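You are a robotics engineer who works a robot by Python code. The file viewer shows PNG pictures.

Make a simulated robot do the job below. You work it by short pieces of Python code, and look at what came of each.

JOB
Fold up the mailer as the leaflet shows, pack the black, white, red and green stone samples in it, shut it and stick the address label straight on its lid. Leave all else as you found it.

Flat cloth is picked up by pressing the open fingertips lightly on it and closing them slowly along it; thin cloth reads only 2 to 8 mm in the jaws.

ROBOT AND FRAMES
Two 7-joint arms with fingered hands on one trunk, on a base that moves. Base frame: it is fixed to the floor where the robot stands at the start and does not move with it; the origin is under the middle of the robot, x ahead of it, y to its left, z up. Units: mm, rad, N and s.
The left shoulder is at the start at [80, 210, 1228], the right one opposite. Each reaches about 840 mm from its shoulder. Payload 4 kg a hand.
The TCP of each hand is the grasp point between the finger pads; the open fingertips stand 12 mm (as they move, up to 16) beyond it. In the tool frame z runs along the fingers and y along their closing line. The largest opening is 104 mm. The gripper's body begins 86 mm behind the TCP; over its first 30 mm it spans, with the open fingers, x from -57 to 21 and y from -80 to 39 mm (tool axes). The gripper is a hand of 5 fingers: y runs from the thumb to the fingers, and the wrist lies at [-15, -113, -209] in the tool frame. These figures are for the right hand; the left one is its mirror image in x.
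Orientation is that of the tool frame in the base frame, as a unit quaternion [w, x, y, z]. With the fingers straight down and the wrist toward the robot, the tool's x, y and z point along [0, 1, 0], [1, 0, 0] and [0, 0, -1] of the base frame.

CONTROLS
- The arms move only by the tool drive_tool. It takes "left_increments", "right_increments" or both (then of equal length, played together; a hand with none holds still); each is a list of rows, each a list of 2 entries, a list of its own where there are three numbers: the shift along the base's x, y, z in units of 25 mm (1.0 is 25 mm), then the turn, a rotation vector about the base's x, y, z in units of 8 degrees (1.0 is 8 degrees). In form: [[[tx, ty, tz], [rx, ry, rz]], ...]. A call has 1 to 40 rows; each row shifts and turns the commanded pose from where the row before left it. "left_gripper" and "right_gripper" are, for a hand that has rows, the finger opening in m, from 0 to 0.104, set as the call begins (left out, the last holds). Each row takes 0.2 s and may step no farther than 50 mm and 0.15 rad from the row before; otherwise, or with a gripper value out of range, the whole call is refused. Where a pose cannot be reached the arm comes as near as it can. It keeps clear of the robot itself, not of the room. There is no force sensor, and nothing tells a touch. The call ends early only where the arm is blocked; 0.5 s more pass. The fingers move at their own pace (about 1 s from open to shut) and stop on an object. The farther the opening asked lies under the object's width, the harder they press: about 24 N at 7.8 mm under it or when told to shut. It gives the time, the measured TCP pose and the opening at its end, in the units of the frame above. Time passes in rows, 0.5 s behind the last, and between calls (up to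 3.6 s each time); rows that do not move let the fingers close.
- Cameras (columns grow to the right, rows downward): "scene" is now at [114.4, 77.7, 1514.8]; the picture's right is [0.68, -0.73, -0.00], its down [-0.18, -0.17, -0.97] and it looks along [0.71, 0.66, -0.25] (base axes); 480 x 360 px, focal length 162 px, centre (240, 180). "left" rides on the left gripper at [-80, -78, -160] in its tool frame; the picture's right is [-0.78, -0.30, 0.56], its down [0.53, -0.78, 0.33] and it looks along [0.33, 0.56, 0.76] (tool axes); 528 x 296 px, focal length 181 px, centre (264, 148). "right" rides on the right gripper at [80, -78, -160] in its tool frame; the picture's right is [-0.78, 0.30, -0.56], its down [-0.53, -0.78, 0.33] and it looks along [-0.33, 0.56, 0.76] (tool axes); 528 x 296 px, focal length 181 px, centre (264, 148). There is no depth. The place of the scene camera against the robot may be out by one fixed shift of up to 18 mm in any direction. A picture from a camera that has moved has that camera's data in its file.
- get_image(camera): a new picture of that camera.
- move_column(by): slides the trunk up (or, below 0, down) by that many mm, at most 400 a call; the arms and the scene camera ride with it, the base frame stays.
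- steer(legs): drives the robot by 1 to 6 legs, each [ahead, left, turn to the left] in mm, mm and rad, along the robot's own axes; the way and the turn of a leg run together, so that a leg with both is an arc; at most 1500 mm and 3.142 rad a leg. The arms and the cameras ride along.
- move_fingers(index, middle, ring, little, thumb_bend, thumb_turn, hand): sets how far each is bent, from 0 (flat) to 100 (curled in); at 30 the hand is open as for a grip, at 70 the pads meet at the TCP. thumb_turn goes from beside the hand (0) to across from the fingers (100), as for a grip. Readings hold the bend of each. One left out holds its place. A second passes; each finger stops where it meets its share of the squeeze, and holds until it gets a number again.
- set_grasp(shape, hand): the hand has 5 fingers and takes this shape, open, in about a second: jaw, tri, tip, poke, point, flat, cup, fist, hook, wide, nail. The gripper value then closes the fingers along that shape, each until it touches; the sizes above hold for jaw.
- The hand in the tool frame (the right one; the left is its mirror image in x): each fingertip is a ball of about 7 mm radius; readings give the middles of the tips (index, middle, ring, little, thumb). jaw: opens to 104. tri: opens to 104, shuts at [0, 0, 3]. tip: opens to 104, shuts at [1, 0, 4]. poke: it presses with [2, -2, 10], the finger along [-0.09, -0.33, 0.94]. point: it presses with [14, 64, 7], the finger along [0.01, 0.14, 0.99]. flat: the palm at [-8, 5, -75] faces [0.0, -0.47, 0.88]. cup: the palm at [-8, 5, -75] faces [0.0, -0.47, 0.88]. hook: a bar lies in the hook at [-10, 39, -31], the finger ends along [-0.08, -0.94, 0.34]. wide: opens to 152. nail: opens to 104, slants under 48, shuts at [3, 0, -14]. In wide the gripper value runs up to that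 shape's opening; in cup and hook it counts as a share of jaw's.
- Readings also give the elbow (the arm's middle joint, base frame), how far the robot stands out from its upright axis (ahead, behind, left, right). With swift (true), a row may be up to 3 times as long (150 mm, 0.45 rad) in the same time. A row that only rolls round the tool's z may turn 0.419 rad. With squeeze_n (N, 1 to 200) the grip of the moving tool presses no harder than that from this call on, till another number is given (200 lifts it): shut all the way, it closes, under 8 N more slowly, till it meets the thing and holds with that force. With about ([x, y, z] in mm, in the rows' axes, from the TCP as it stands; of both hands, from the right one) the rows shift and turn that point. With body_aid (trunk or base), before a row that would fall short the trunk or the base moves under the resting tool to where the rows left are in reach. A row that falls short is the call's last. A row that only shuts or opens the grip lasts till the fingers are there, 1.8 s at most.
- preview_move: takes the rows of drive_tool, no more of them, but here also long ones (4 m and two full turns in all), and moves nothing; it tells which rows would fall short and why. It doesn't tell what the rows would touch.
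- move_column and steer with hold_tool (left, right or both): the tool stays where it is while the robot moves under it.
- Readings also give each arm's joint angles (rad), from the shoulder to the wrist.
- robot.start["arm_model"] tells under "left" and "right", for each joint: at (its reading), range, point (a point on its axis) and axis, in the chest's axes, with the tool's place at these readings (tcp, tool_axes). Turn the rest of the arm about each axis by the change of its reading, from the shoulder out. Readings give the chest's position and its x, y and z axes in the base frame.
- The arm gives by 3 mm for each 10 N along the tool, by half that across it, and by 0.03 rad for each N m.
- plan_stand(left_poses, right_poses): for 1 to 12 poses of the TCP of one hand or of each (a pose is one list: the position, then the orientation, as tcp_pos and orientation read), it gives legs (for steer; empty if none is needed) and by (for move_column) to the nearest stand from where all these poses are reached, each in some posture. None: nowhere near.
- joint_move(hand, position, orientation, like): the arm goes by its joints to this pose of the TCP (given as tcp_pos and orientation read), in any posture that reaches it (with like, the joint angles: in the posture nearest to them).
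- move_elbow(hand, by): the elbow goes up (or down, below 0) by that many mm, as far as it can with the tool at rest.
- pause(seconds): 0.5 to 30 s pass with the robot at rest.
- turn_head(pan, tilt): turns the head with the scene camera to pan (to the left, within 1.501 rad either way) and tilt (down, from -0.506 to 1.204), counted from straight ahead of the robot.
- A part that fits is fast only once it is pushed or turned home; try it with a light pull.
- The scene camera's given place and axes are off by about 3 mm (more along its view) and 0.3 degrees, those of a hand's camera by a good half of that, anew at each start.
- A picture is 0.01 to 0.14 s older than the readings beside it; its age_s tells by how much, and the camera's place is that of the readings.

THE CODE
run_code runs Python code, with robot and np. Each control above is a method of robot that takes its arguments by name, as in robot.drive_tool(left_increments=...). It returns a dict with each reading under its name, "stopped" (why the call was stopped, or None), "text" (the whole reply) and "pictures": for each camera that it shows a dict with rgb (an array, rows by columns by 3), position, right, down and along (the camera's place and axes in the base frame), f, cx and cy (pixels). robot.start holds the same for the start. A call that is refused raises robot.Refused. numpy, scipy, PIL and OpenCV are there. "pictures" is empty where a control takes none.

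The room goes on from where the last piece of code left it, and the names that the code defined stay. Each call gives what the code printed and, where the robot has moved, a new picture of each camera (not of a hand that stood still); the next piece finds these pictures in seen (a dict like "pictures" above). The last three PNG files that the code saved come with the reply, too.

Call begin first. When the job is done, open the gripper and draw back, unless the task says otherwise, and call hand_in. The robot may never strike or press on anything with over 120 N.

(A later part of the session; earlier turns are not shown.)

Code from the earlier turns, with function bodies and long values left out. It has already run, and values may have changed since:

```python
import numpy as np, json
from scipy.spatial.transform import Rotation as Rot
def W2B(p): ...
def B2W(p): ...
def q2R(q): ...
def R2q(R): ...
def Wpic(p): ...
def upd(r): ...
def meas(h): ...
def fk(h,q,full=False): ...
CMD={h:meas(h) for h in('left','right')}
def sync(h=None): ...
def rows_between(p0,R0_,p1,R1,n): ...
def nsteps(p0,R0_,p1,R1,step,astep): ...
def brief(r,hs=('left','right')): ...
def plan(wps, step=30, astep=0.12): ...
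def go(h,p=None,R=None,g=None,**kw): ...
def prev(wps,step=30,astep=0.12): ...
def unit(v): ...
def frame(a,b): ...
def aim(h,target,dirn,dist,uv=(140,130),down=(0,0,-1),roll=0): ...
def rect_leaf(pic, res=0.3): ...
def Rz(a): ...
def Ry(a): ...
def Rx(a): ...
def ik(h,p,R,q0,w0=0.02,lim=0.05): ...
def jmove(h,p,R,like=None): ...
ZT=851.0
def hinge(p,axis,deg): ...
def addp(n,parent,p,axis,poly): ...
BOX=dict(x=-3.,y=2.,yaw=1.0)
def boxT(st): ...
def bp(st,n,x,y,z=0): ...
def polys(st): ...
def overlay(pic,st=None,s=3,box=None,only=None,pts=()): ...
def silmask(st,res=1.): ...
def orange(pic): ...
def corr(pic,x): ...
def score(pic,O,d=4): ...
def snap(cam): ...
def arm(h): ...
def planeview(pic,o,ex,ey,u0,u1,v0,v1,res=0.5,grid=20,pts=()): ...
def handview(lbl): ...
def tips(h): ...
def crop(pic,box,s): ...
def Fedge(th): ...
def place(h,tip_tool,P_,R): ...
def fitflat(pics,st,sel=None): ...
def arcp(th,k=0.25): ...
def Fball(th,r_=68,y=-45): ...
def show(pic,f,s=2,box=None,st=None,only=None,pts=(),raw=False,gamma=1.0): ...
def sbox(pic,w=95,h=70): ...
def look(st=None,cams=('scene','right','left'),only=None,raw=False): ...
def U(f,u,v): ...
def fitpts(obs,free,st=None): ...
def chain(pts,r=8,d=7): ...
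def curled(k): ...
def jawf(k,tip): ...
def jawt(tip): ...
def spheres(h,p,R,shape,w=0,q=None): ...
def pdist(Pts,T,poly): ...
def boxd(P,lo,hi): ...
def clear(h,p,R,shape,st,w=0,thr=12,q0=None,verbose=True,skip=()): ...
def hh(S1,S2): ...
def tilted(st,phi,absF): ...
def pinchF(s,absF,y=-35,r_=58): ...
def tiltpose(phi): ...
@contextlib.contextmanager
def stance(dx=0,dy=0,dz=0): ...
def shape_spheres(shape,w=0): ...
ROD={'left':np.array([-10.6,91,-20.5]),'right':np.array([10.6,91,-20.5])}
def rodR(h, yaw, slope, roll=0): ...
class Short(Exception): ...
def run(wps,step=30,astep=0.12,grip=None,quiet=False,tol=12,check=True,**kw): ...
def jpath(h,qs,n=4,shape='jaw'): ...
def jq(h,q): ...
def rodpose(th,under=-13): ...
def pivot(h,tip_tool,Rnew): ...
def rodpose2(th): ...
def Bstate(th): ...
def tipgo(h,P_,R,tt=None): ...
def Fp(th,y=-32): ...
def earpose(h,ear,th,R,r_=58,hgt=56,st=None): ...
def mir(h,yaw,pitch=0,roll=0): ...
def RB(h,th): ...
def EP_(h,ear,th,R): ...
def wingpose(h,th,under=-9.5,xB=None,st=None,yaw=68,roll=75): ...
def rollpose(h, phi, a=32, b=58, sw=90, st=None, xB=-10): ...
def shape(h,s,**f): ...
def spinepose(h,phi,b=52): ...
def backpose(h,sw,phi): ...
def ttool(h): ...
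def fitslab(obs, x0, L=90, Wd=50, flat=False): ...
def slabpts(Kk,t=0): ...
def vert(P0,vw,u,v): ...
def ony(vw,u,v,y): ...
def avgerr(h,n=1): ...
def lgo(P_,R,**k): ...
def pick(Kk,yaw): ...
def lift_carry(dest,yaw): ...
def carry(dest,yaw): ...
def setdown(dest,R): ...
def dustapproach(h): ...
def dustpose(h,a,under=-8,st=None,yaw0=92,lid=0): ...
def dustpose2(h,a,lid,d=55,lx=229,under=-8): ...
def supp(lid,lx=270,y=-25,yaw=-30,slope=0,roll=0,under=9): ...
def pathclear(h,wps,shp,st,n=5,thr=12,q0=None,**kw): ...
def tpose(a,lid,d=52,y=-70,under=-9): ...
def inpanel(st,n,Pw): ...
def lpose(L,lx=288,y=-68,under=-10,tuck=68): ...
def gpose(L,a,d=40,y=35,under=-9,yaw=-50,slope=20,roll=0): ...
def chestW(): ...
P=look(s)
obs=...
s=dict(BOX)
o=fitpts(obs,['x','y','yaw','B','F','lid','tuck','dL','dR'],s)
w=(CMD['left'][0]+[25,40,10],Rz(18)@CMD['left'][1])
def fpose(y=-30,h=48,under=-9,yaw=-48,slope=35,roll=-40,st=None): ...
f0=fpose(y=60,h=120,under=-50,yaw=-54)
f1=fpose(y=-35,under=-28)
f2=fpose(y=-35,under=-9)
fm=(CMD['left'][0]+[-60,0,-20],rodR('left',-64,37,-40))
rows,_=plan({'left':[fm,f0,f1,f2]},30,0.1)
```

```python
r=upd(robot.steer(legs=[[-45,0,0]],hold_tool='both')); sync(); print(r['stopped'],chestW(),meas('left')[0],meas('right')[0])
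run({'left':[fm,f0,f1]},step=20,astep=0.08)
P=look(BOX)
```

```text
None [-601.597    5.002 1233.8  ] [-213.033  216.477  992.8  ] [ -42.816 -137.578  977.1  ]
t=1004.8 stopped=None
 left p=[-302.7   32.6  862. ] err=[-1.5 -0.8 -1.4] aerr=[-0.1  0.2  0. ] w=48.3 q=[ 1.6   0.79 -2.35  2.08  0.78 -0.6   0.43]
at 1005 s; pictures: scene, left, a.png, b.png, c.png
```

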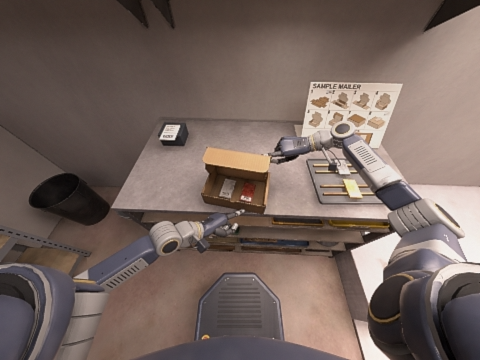

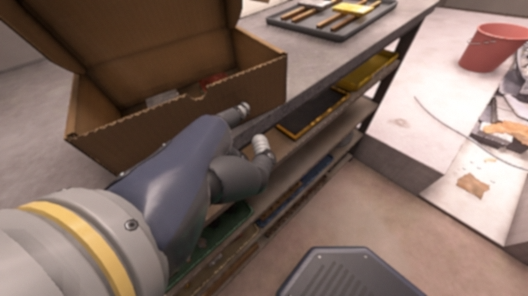

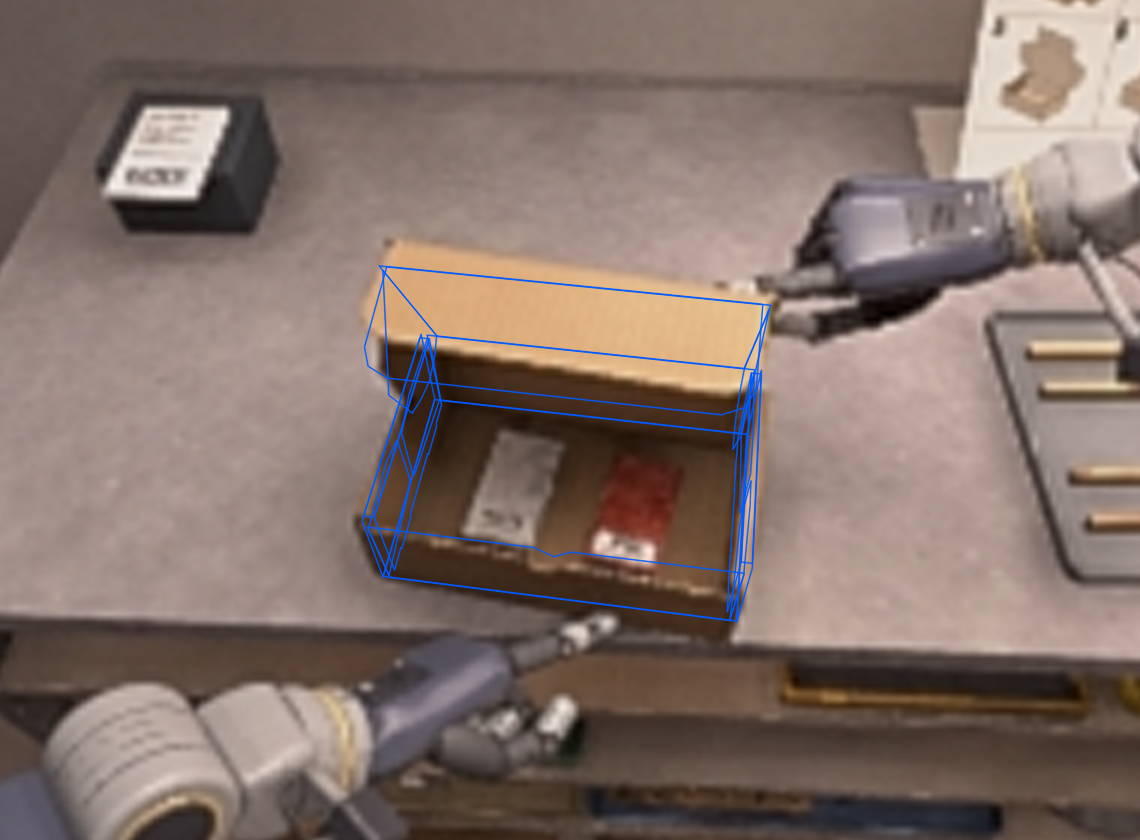

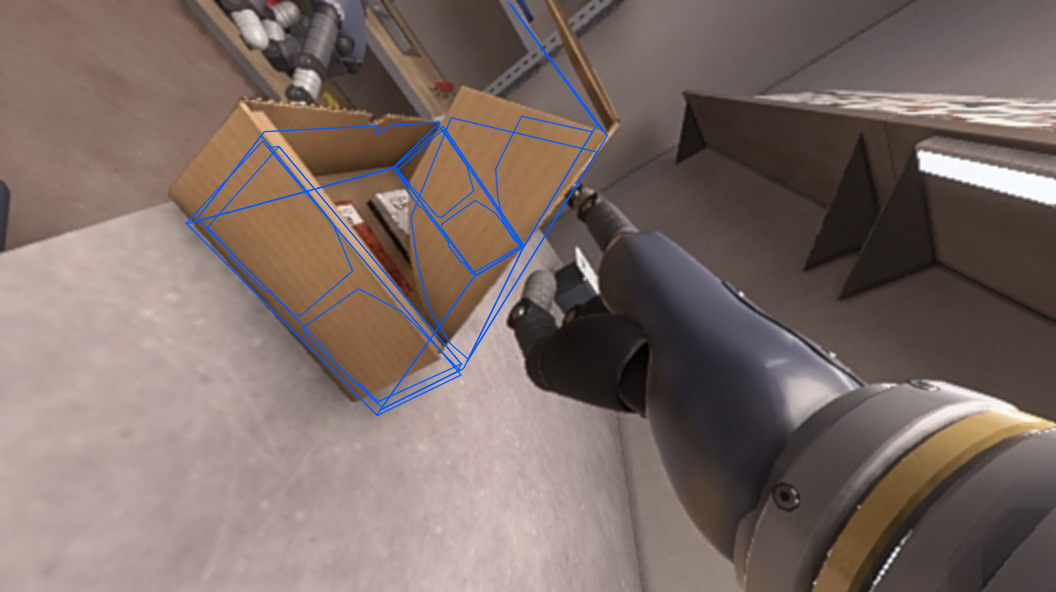

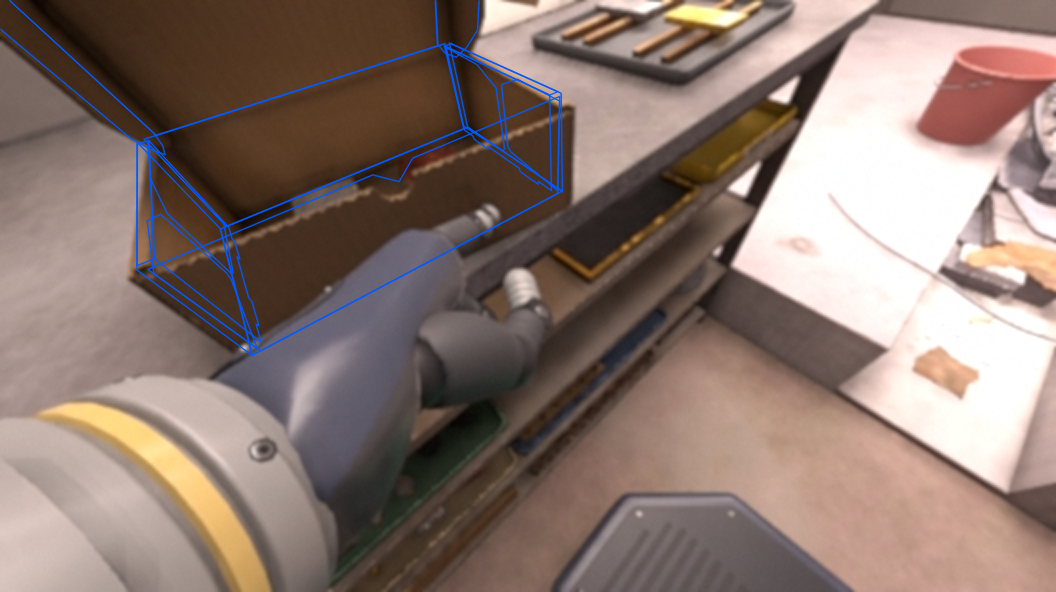

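```python
obs=[(('base',-79.5,-124.3),U('a',732,642)),(('base',-79.5,124.3),U('a',380,577)),(('F',-148,0),U('a',541,567)),(('base',-79.5,-124.3),U('b',168,193)),(('base',79.5,-124.3),U('b',353,401)),
(('F',-148,0),U('c',397,199)),(('F',-158,-119.5),U('c',572,106)),(('F',-158,119.5),U('c',131,272)),(('lid',313,-112),U('b',620,126)),(('lid',313,112),U('a',386,242)),(('lid',158,-112),U('b',444,346))]
o=fitpts(obs,['x','y','yaw','B','lid']); BOX.update(o)
print(inpanel(BOX,'F',tips('left')[0]),inpanel(BOX,'lid',tips('right')[0]))
R=CMD['left'][1]
t0=bp(BOX,'F',-79.5-48,-62,-14); t1=t0+[30,3,0]; t2=t0+[52,6,0]
print(tips('left')[0],t0,t1,t2)
pathclear('left',[tipgo('left',t0,R,ROD['left'])],'rod',BOX,n=2,thr=15)
run({'left':[tipgo('left',t,R,ROD['left']) for t in (t0,t1)]},step=5)
P=look(BOX,raw=True)
```

```text
res [-0.9  0.5 -0.7 -0.2  0.2  0.2  0.2 -0.  -0.5  0.3 -0.3 -3.3 -0.7  0.8
  1.5  1.8  0.5 -1.   0.4 -0.7  1.2  0. ]
{'x': -112.2, 'y': 13.0, 'yaw': -12.1, 'B': 90.1, 'lid': 19.7}
[-122.715  -42.882  -20.353] [272.036 -66.699  -4.985]
[-221.437   -7.438  892.852] [-219.539  -27.397  898.026] [-189.539  -24.397  898.026] [-167.539  -21.397  898.026]
left [-303.   23.  864.] q [ 1.6   0.75 -2.35  2.08  0.74 -0.63  0.45]  F 10@[-11, 91, -20]
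left [-304.   13.  864.] q [ 1.6   0.71 -2.36  2.08  0.69 -0.66  0.47]  F 9@[-11, 91, -20]
t=1007.7 stopped=None
 left p=[-276.8   15.9  865.5] err=[-2.6 -0.3  1.2] aerr=[-0.2  0.1 -0.4] w=45.4 q=[ 1.43  0.74 -2.21  2.02  0.78 -0.64  0.48]
at 1008 s; pictures: scene, right, left, a.png, b.png, c.png
```

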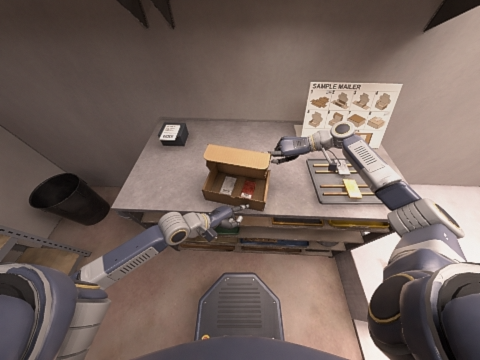

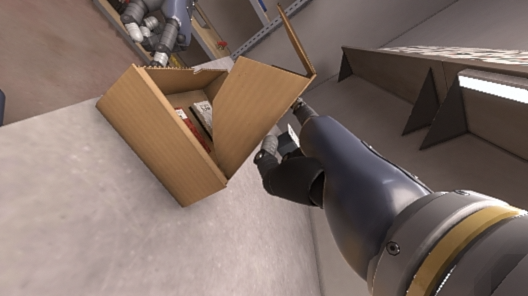

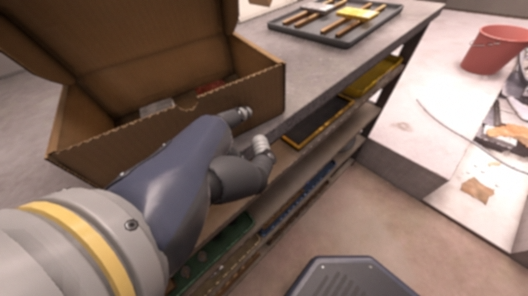

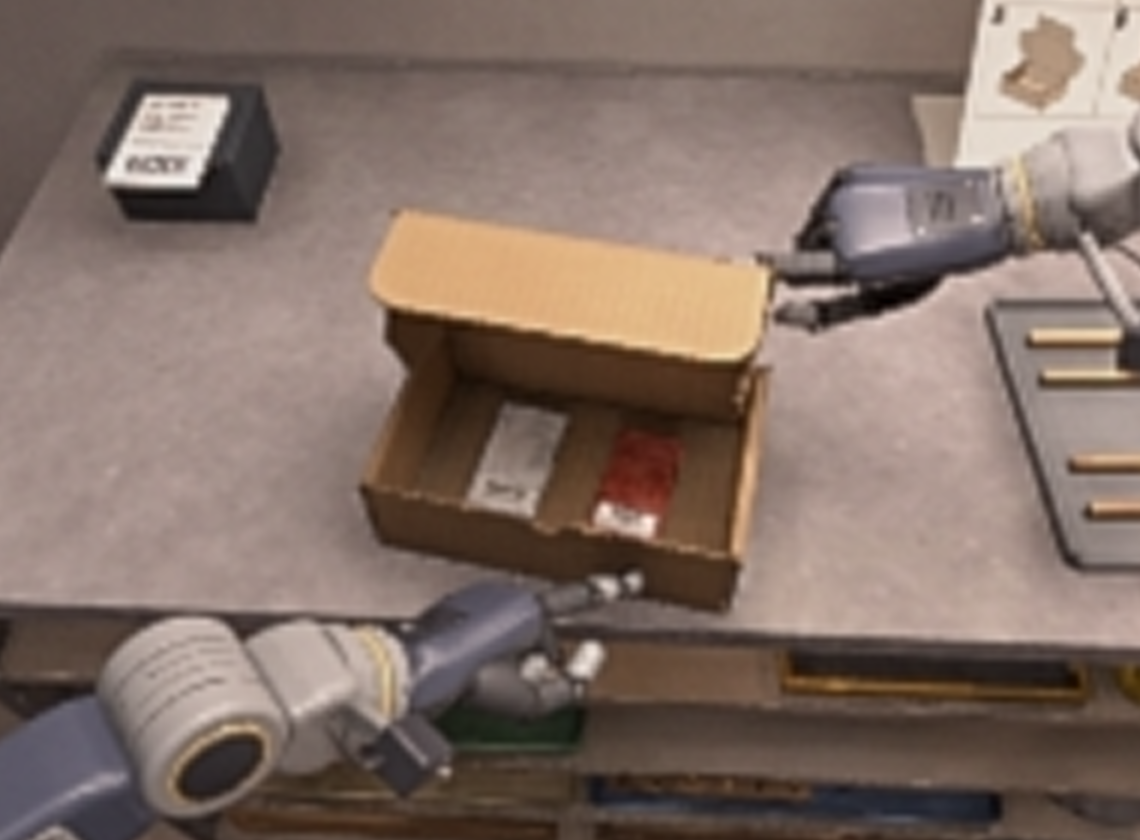

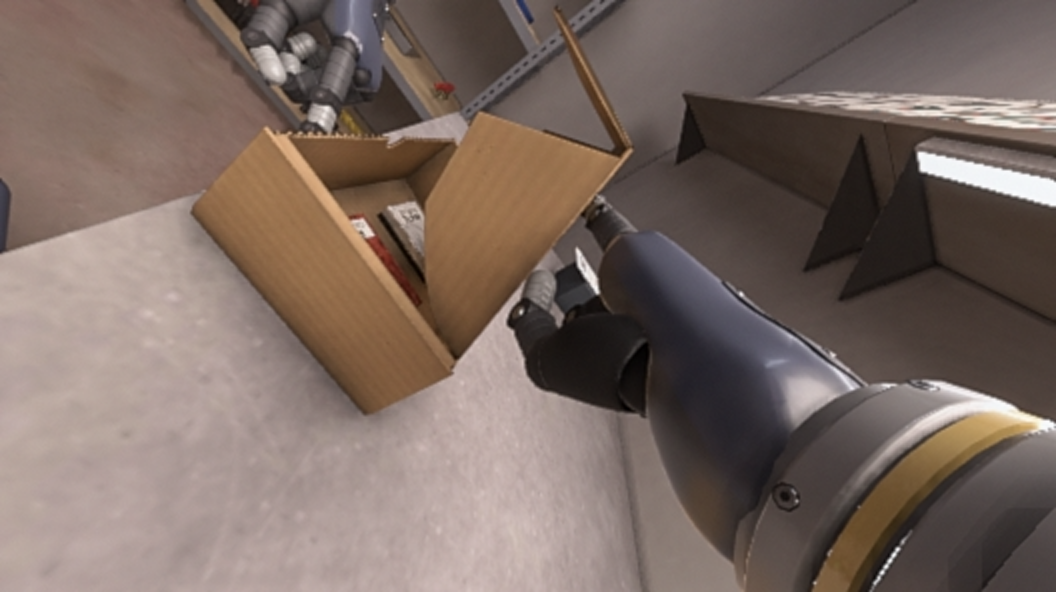

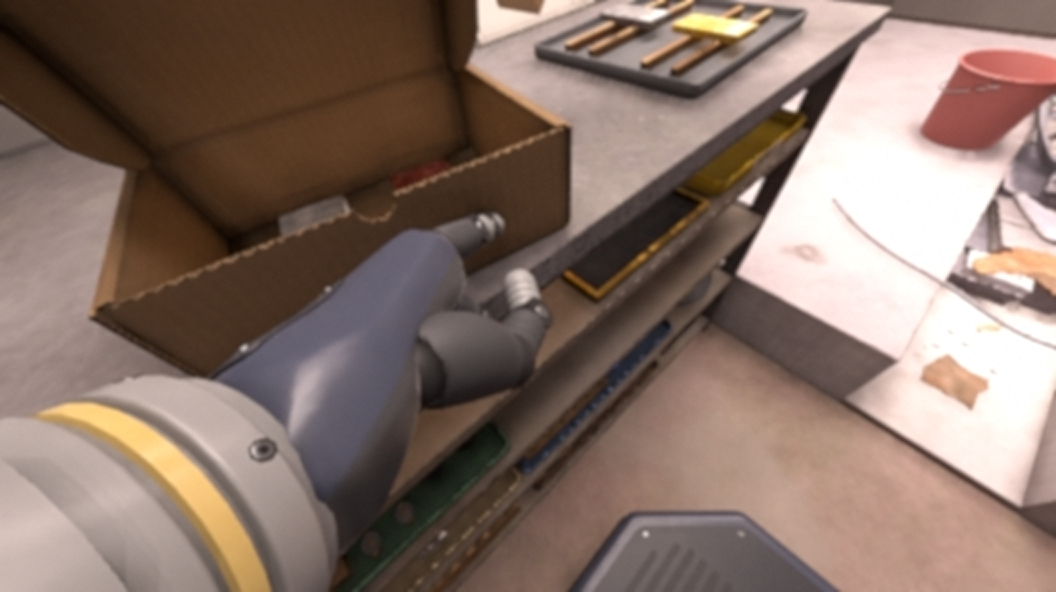

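```python
run({'left':[tipgo('left',t1+[22,-4,-6],R,ROD['left'])]},step=4)
P=look(BOX,raw=True)
print(ttool('left')[0],ttool('right')[0],tips('left')[0],tips('right')[0])
```

```text
t=1009.6 stopped=None
 left p=[-253.9   12.   860.1] err=[-1.7 -0.2  1.8] aerr=[-0.3 -0.2 -0.2] w=40.6 q=[ 1.35  0.72 -2.12  1.94  0.83 -0.64  0.44]
[-10.7  83.1 -10.8] [ 12.6  98.4 -26.5] [-183.172  -28.526  882.158] [ -74.084  -59.518 1034.797]
at 1010 s; pictures: scene, right, left, a.png, b.png, c.png
```

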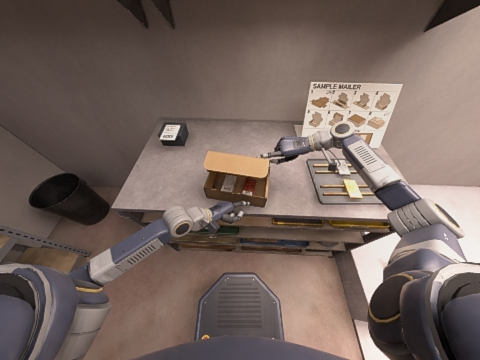

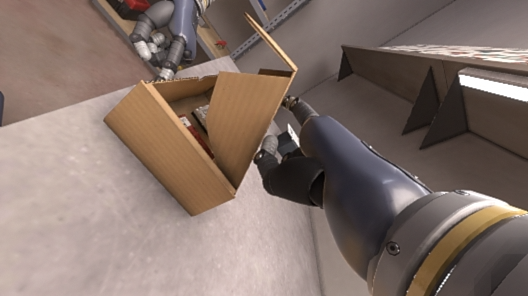

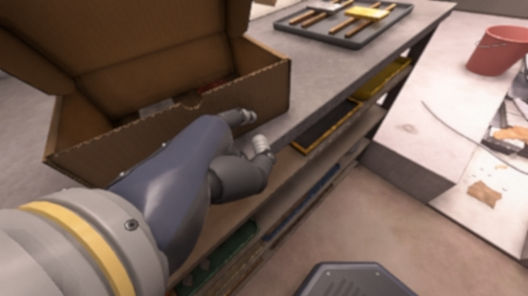

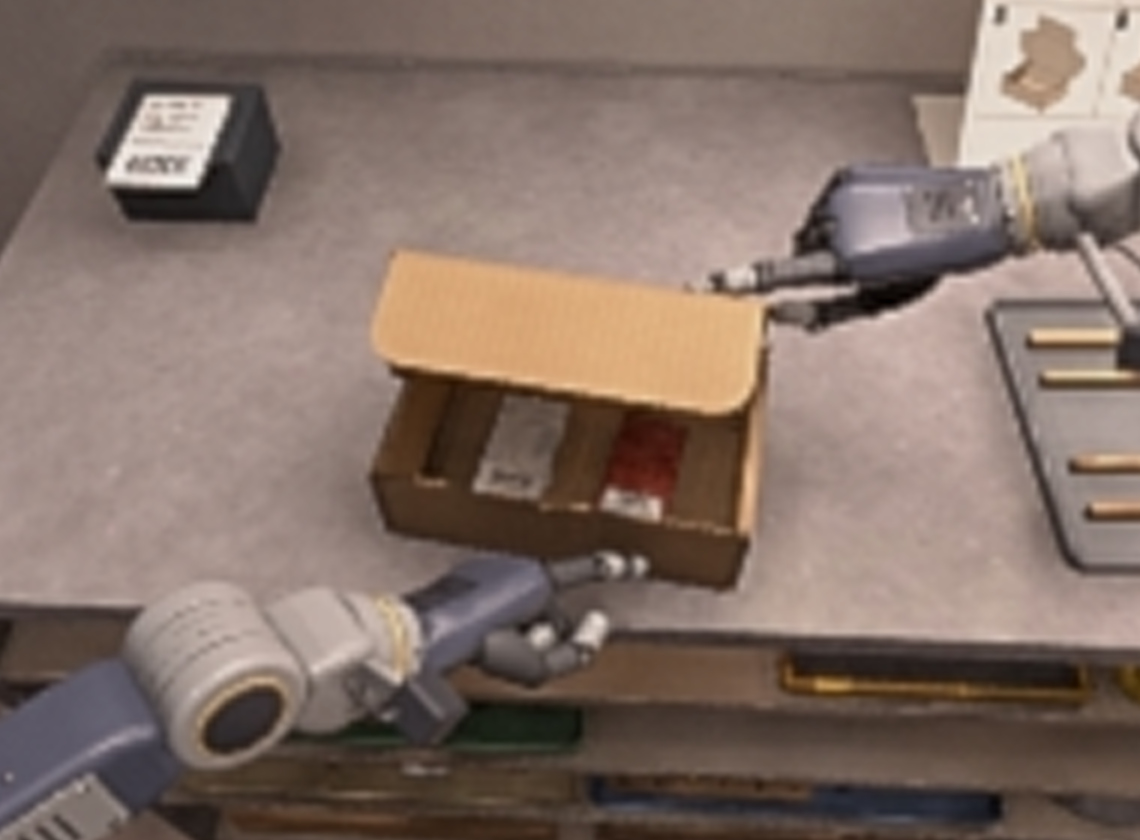

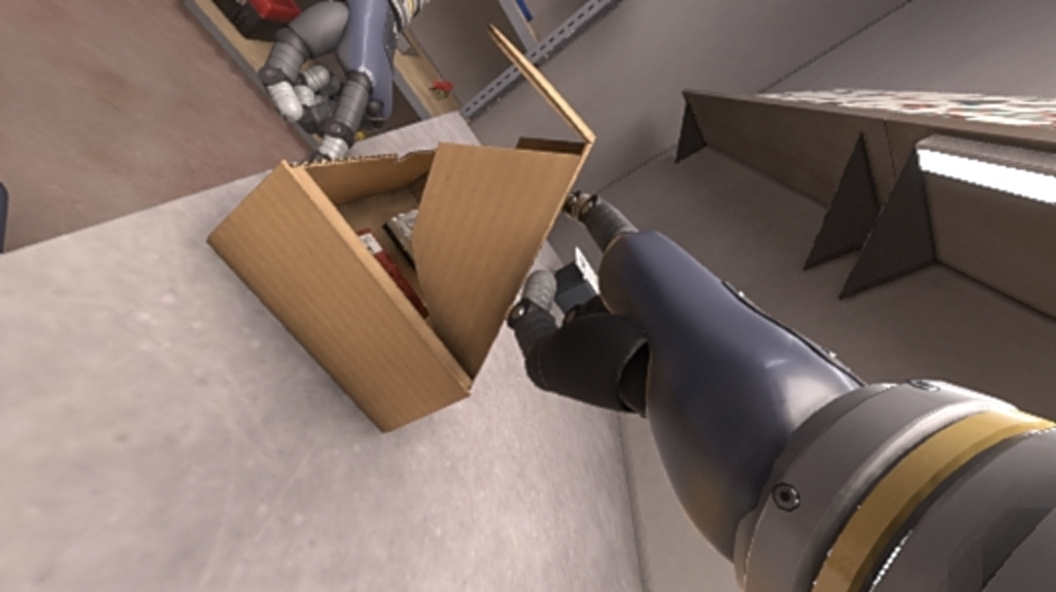

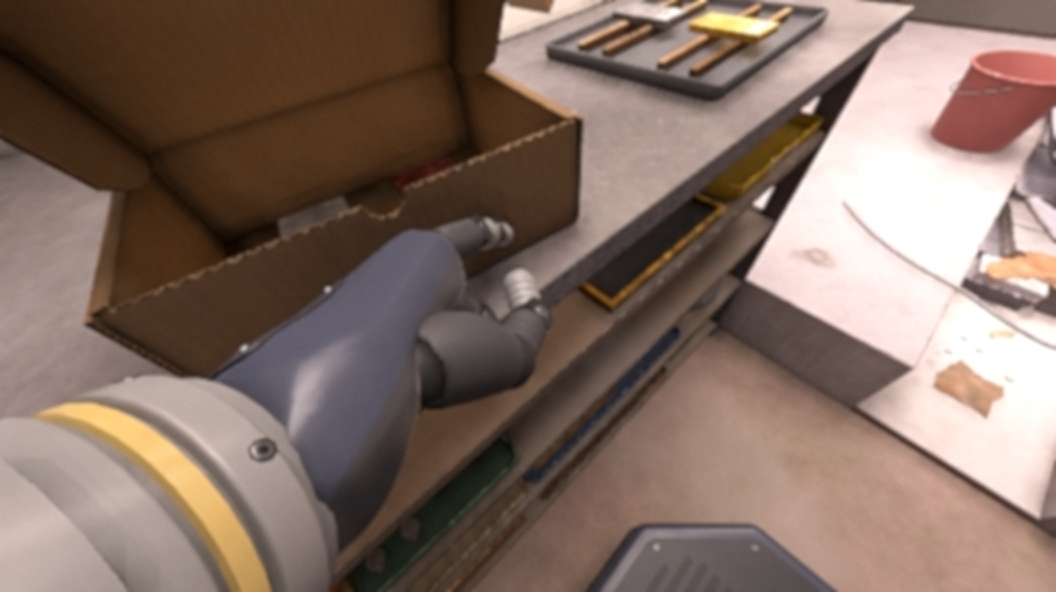

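```python
obs=[(('base',-79.5,-124.3),U('a',736,588)),(('base',-79.5,124.3),U('a',387,530)),(('F',-148,0),U('a',549,512)),(('base',-79.5,-124.3),U('b',208,240)),(('base',79.5,-124.3),U('b',385,431)),
(('F',-148,0),U('c',383,218)),(('F',-158,-119.5),U('c',580,120)),(('F',-158,119.5),U('c',87,322)),(('lid',313,-112),U('b',595,141)),(('lid',313,112),U('a',394,252)),(('lid',158,-112),U('b',471,384)),(('F',-158,-119.5),U('b',284,161)),
(('dR',282,-181.5),U('b',440,144)),(('dL',282,181.5),U('b',522,138)),(('tuck',380,102),U('a',375,350)),(('tuck',380,-102),U('a',742,408))]
o=fitpts(obs,['x','y','yaw','B','F','lid','tuck','dL','dR']); BOX.update(o)
print(inpanel(BOX,'F',tips('left')[0]),inpanel(BOX,'lid',tips('right')[0]))
q=None
for L in (40,48,56):
    w,s=lpose(L,lx=285,y=-66,tuck=71); S,q=clear('right',*w,'rod',s,q0=q,thr=15)
print(CMD['right'][0], Rot.from_matrix(lpose(40)[0][1]@CMD['right'][1].T).as_rotvec(degrees=True))
```

```text
res [-0.7  0.9  0.1  0.4  0.5  1.3 -0.1  0.5 -0.9  1.1  2.2 -0.7 -2.1  0.1
 -0.  -0.2 -0.9  2.4 -1.  -0.7  1.9 -1.6  0.5 -3.8  0.  -0.8  0.   0.1
 -0.2  0.1 -0.9 -0.2]
{'x': -84.5, 'y': 9.1, 'yaw': -11.1, 'B': 90.7, 'F': 85.9, 'lid': 30.9, 'tuck': 71.6, 'dL': 93.4, 'dR': 93.5}
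[-111.299  -55.918   -7.829] [276.566 -65.329  -8.239]
right [ -69. -135.  976.] q [ 0.97  1.06 -1.36  1.36  2.02 -1.11 -1.58]  lid -1@[11, 91, -20] | dR 8@[21, 21, -20]
right [ -88. -134.  965.] q [ 1.03  1.04 -1.42  1.44  1.98 -1.07 -1.49]  lid -2@[11, 91, -20] | dR 10@[21, 21, -20]
right [-106. -134.  954.] q [ 1.08  1.04 -1.48  1.52  1.92 -1.03 -1.38]  lid -3@[11, 91, -20] | dR 12@[21, 21, -20]
[ -42.816 -137.578  977.1  ] [ 0.709 -1.974 -6.991]
at 1010 s; pictures: none, as the robot has not moved
```

```python
run({'right':[lpose(L,lx=lx,y=-65,under=-9)[0] for L,lx in ((36,279),(43,282),(50,285),(56,286))]},step=5,astep=0.04)
s=dict(BOX); s['lid']=55
P=look(s)
print(ttool('left')[0],ttool('right')[0],tips('left')[0],tips('right')[0])
```

```text
t=1013.8 stopped=None
 right p=[-107.7 -135.5  954.8] err=[-0.2 -2.4  1.5] aerr=[-0.   0.1 -0.2] w=52.3 q=[ 1.09  1.03 -1.48  1.53  1.91 -1.04 -1.38]
[ -9.9  81.9 -10.4] [ 15.7  97.4 -25.4] [-183.544  -27.728  879.247] [-123.539  -50.306 1008.365]
at 1014 s; pictures: scene, right, a.png, b.png, c.png
```

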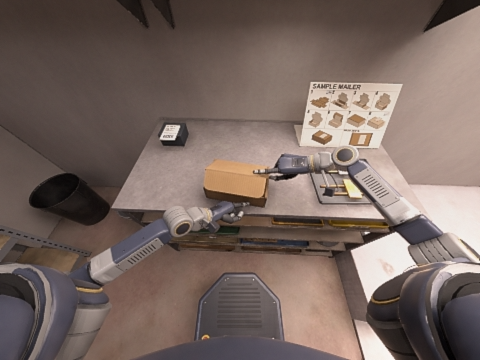

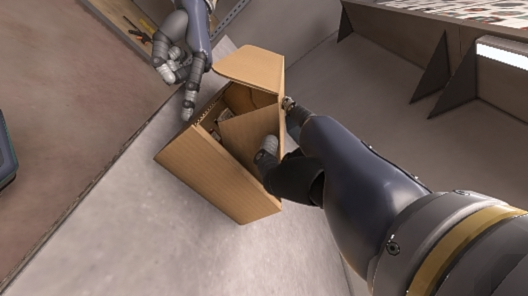

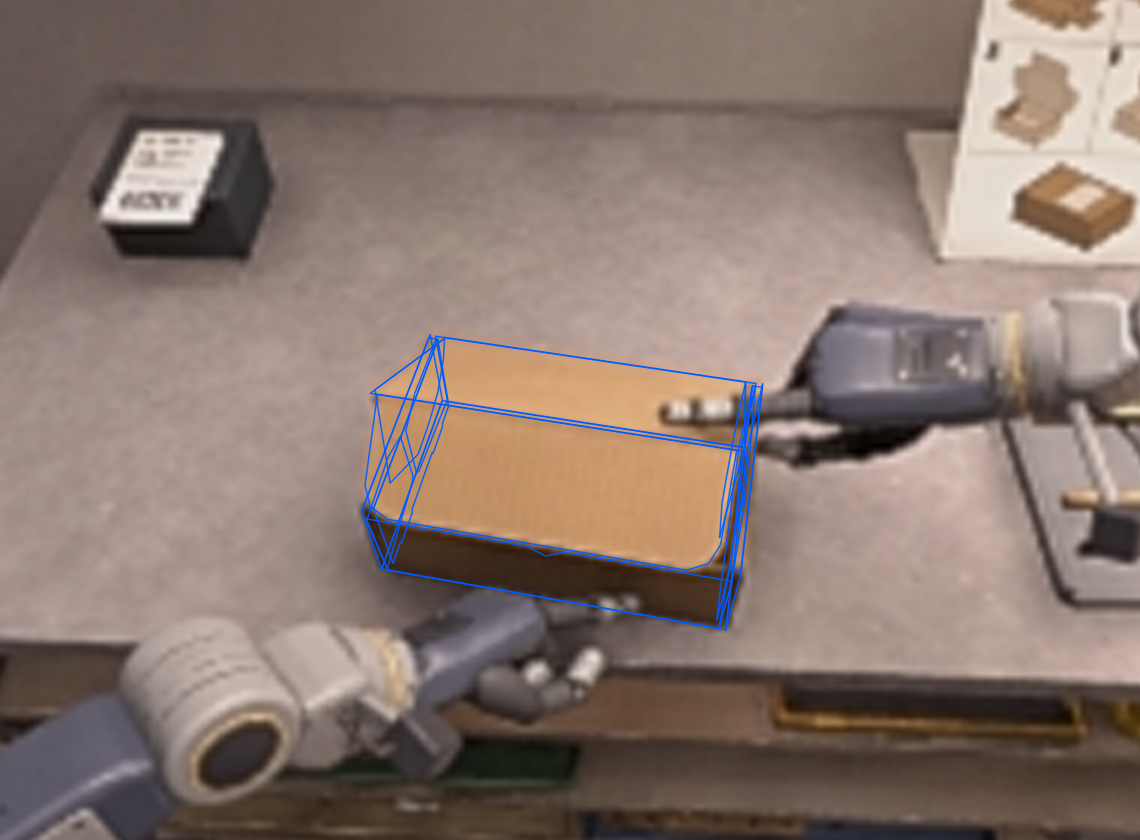

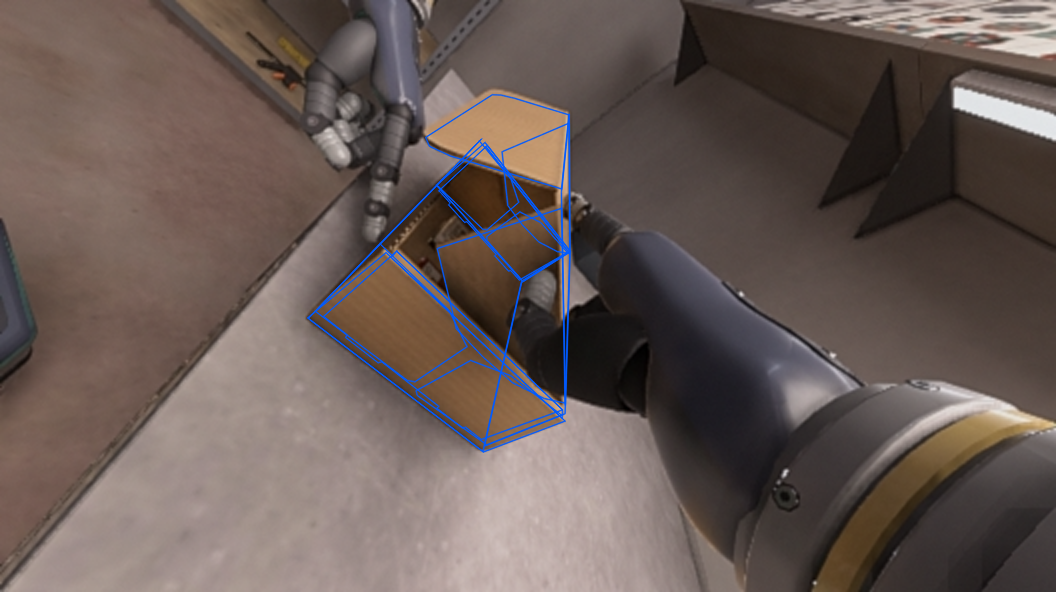

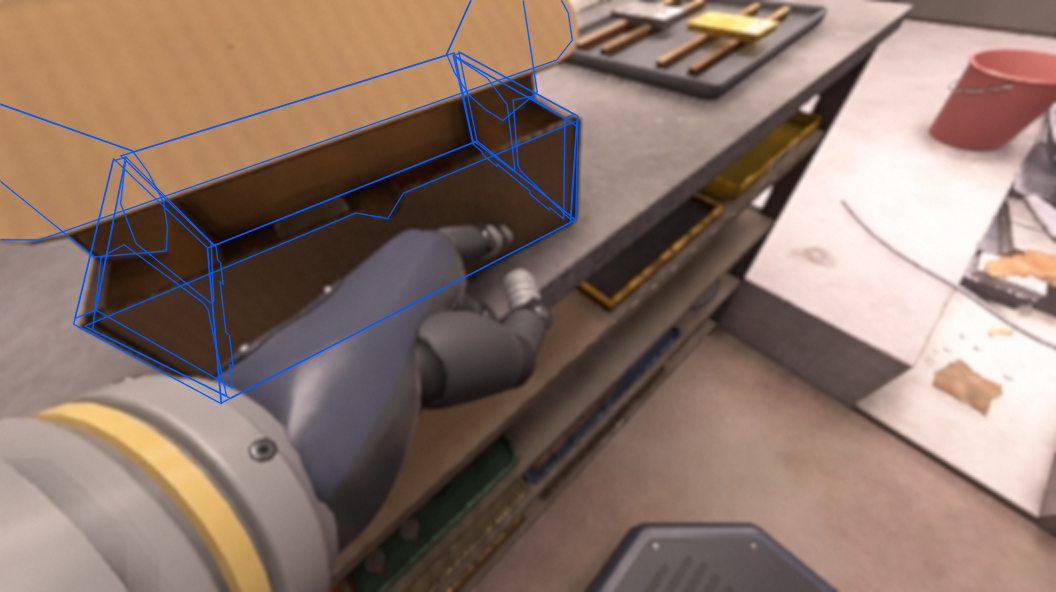

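```python
BOX['lid']=55
GK=dict(yaw=-48,slope=37,roll=-40)
Rg=gpose(55,71,**GK)[0][1]
def BB(x,y,z): return bp(BOX,'base',x,y,z-ZT)
a1=tipgo('left',BB(-140,-45,900),CMD['left'][1],ROD['left']); a2=tipgo('left',BB(-148,10,1000),Rg,ROD['left'])
a3=gpose(55,71.6,d=46,y=20,under=-28,**GK)[0]
q=pathclear('left',[a1,a2,a3],'rod',BOX,n=3,thr=25)
for L,a,d in ((55,72,46),(55,90,46),(55,106,44),(62,105,42),(68,104,38),(73,103,34)):
    w,s=gpose(L,a,d=d,y=20,**GK); SL,q=clear('left',*w,'rod',s,q0=q,thr=20)
    S,_=clear('right',*lpose(L,lx=286,y=-65,under=-9)[0],'rod',s,verbose=False)
    print('   hh',hh(S,SL),'tip',np.round(inpanel(s,'F',bp(s,'tuck',386,0))))
rows,_=plan({'left':[a1,a2,a3]},30,0.1); print(robot.preview_move(left_increments=rows['left'])['text'][:300])
```

```text
left [-273.   19.  861.] q [ 1.43  0.75 -2.21  1.99  0.8  -0.63  0.46]  F 9@[-11, 91, -20] | table 20@[42, 31, -38]
left [-294.   26.  864.] q [ 1.52  0.79 -2.3   2.05  0.76 -0.6   0.48]  
left [-315.   32.  866.] q [ 1.6   0.83 -2.4   2.11  0.72 -0.57  0.5 ]  
left [-314.   53.  901.] q [ 1.56  0.95 -2.28  2.2   0.87 -0.61  0.48]  
left [-312.   73.  935.] q [ 1.54  1.09 -2.15  2.27  1.07 -0.65  0.43]  
left [-311.   94.  969.] q [ 1.56  1.2  -2.    2.32  1.31 -0.71  0.35]  
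left [-295.   94.  973.] q [ 1.5   1.2  -1.94  2.28  1.35 -0.73  0.35]  
left [-280.   94.  977.] q [ 1.45  1.21 -1.88  2.23  1.39 -0.74  0.35]  tuck 25@[-11, 91, -20]
left [-265.   95.  980.] q [ 1.4   1.22 -1.83  2.19  1.43 -0.75  0.35]  tuck 19@[-11, 91, -20]
left [-253.   93.  965.] q [ 1.36  1.18 -1.86  2.13  1.41 -0.73  0.32]  tuck -0@[-11, 91, -20]
   hh 102 tip [-202.    0.  -19.]
left [-245.   91.  953.] q [ 1.34  1.16 -1.88  2.09  1.4  -0.71  0.3 ]  tuck 1@[-11, 91, -20]
   hh 98 tip [-186.    0.   -4.]
left [-234.   89.  947.] q [ 1.3   1.15 -1.87  2.04  1.4  -0.71  0.29]  tuck 3@[-11, 91, -20]
   hh 93 tip [-175.    0.   14.]
left [-239.   90.  931.] q [ 1.33  1.12 -1.92  2.03  1.38 -0.68  0.25]  tuck 3@[-11, 91, -20]
   hh 92 tip [-157.    0.   10.]
left [-242.   90.  918.] q [ 1.34  1.1  -1.96  2.01  1.37 -0.66  0.23]  F 8@[-11, 91, -20] | tuck 4@[-11, 91, -20]
   hh 91 tip [-141.   -0.    9.]
left [-243.   91.  909.] q [ 1.35  1.09 -1.99  2.    1.36 -0.64  0.2 ]  F -2@[-11, 91, -20] | tuck 4@[-11, 91, -20]
   hh 89 tip [-128.    0.    9.]
every row is in reach
left fingertips at the last pose, as now bent (base frame): [[673.0, 17.0, 999.0], [597.0, 81.0, 1025.0], [598.0, 97.0, 1021.0], [602.0, 109.0, 1018.0], [623.0, 32.0, 1014.0]]
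at 1014 s; pictures: scene
```

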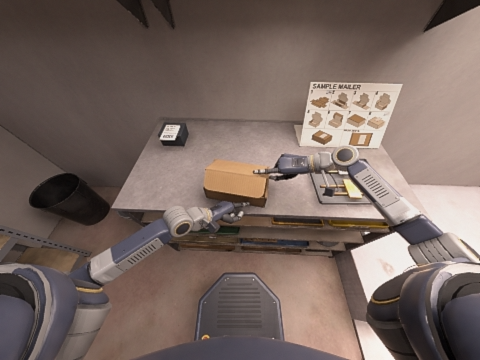

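```python
run({'left':[a1,a2,a3]},step=20,astep=0.08)
run({'left':[gpose(55,a,d=47,y=20,**GK)[0] for a in (70,80,90,98)]},step=5,astep=0.05)
s=dict(BOX); s['tuck']=95
P=look(s)
print(ttool('left')[0],ttool('right')[0],tips('left')[0],tips('right')[0])
```

```text
t=1016.9 stopped=None
 left p=[-264.5   92.7  979.4] err=[ 0.1 -2.1 -0.9] aerr=[ 0.   0.  -0.2] w=51.2 q=[ 1.36  1.31 -1.87  2.2   1.44 -0.66  0.39]
t=1019.5 stopped=None
 left p=[-240.5   89.5  947.3] err=[-0.1 -0.5 -0.5] aerr=[ 0.1 -0.4 -0.1] w=48.4 q=[ 1.29  1.24 -1.93  2.08  1.41 -0.6   0.33]
[-12.5  94.  -21.1] [  8.7  95.3 -22.9] [-161.01    42.36   977.198] [-116.188  -49.834 1005.106]
at 1019 s; pictures: scene, left, a.png, b.png, c.png
```

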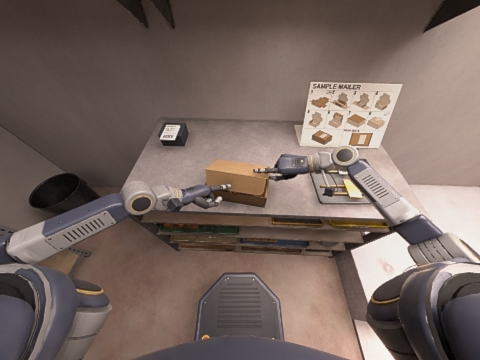

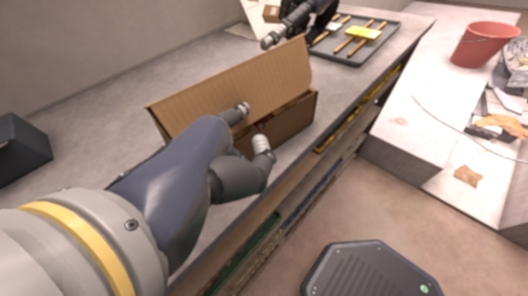

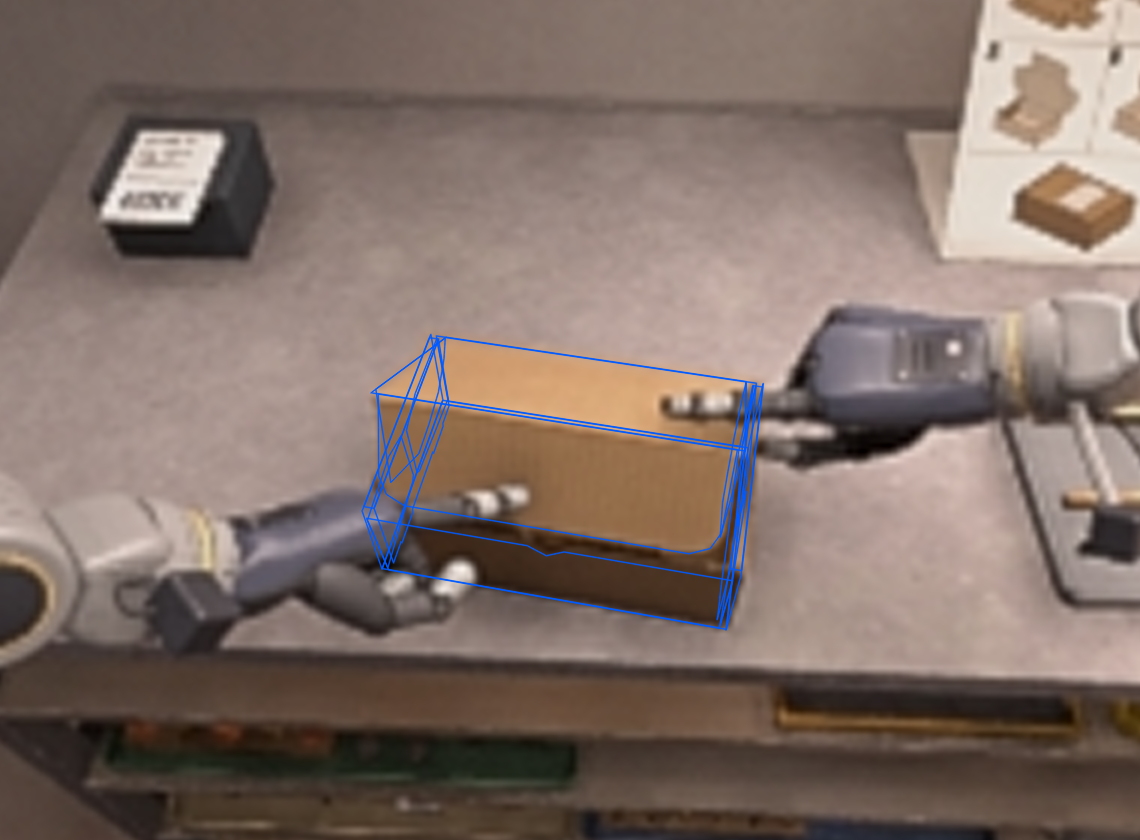

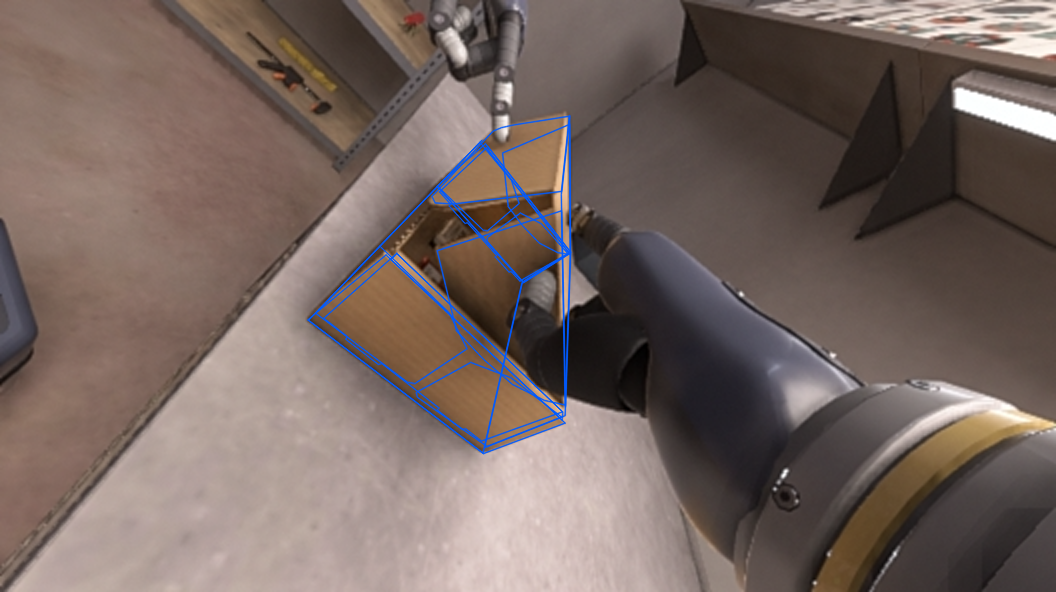

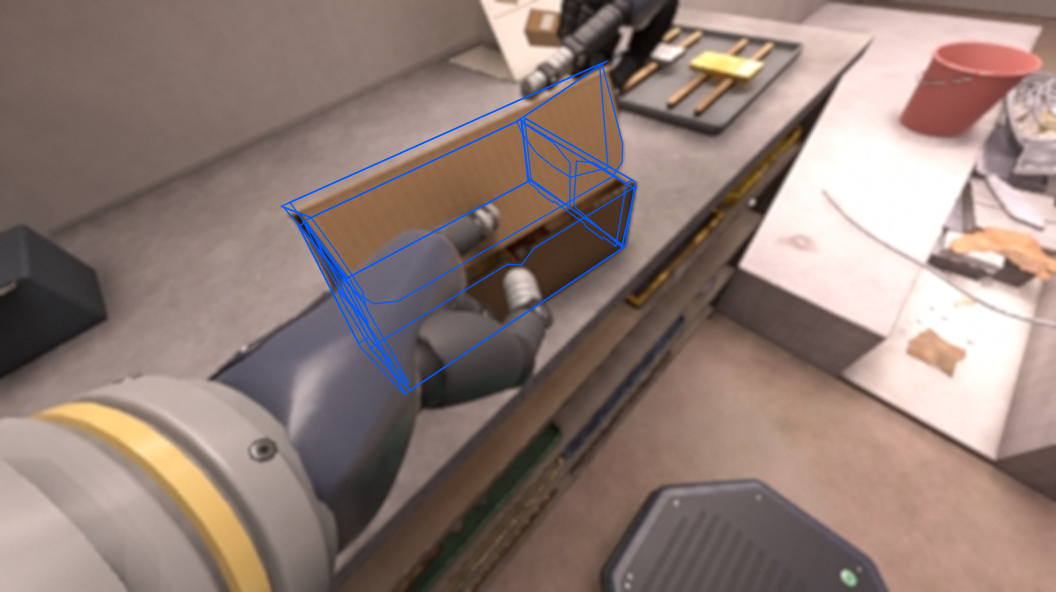

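```python
run({'left':[gpose(55,a,d=46,y=20,**GK)[0] for a in (104,111)]},step=4,astep=0.05,quiet=True)
run({'left':[gpose(L,111,d=45,y=20,**GK)[0] for L in (58,60.5)],'right':[lpose(L,lx=286,y=-65,under=-9)[0] for L in (58.5,61)]},step=3,astep=0.05)
s=dict(BOX); s['tuck']=106; s['lid']=60.5
P=look(s)
show(P['right'],'b',5,(130,30,330,240),None,raw=True,gamma=0.8)
show(P['left'],'c',5,(130,20,340,210),None,raw=True,gamma=0.7)
print(ttool('left')[0],ttool('right')[0],tips('left')[0],tips('right')[0])
```

```text
t=1023.3 stopped=None
 left p=[-236.2   87.4  930.2] err=[-1.8 -1.5  0.3] aerr=[-0.1 -0.1 -0.1] w=47.7 q=[ 1.28  1.21 -1.96  2.03  1.4  -0.58  0.3 ]
 right p=[-118.4 -132.9  946.8] err=[-0.3  0.7  0.8] aerr=[ 0.2 -0.2 -0. ] w=51.6 q=[ 1.11  1.05 -1.52  1.57  1.88 -1.01 -1.31]
[ -8.4  91.5 -18.9] [ 11.8  97.5 -25.2] [-157.283   43.621  955.757] [-126.561  -46.622  999.454]
at 1024 s; pictures: scene, right, left, a.png, b.png, c.png
```

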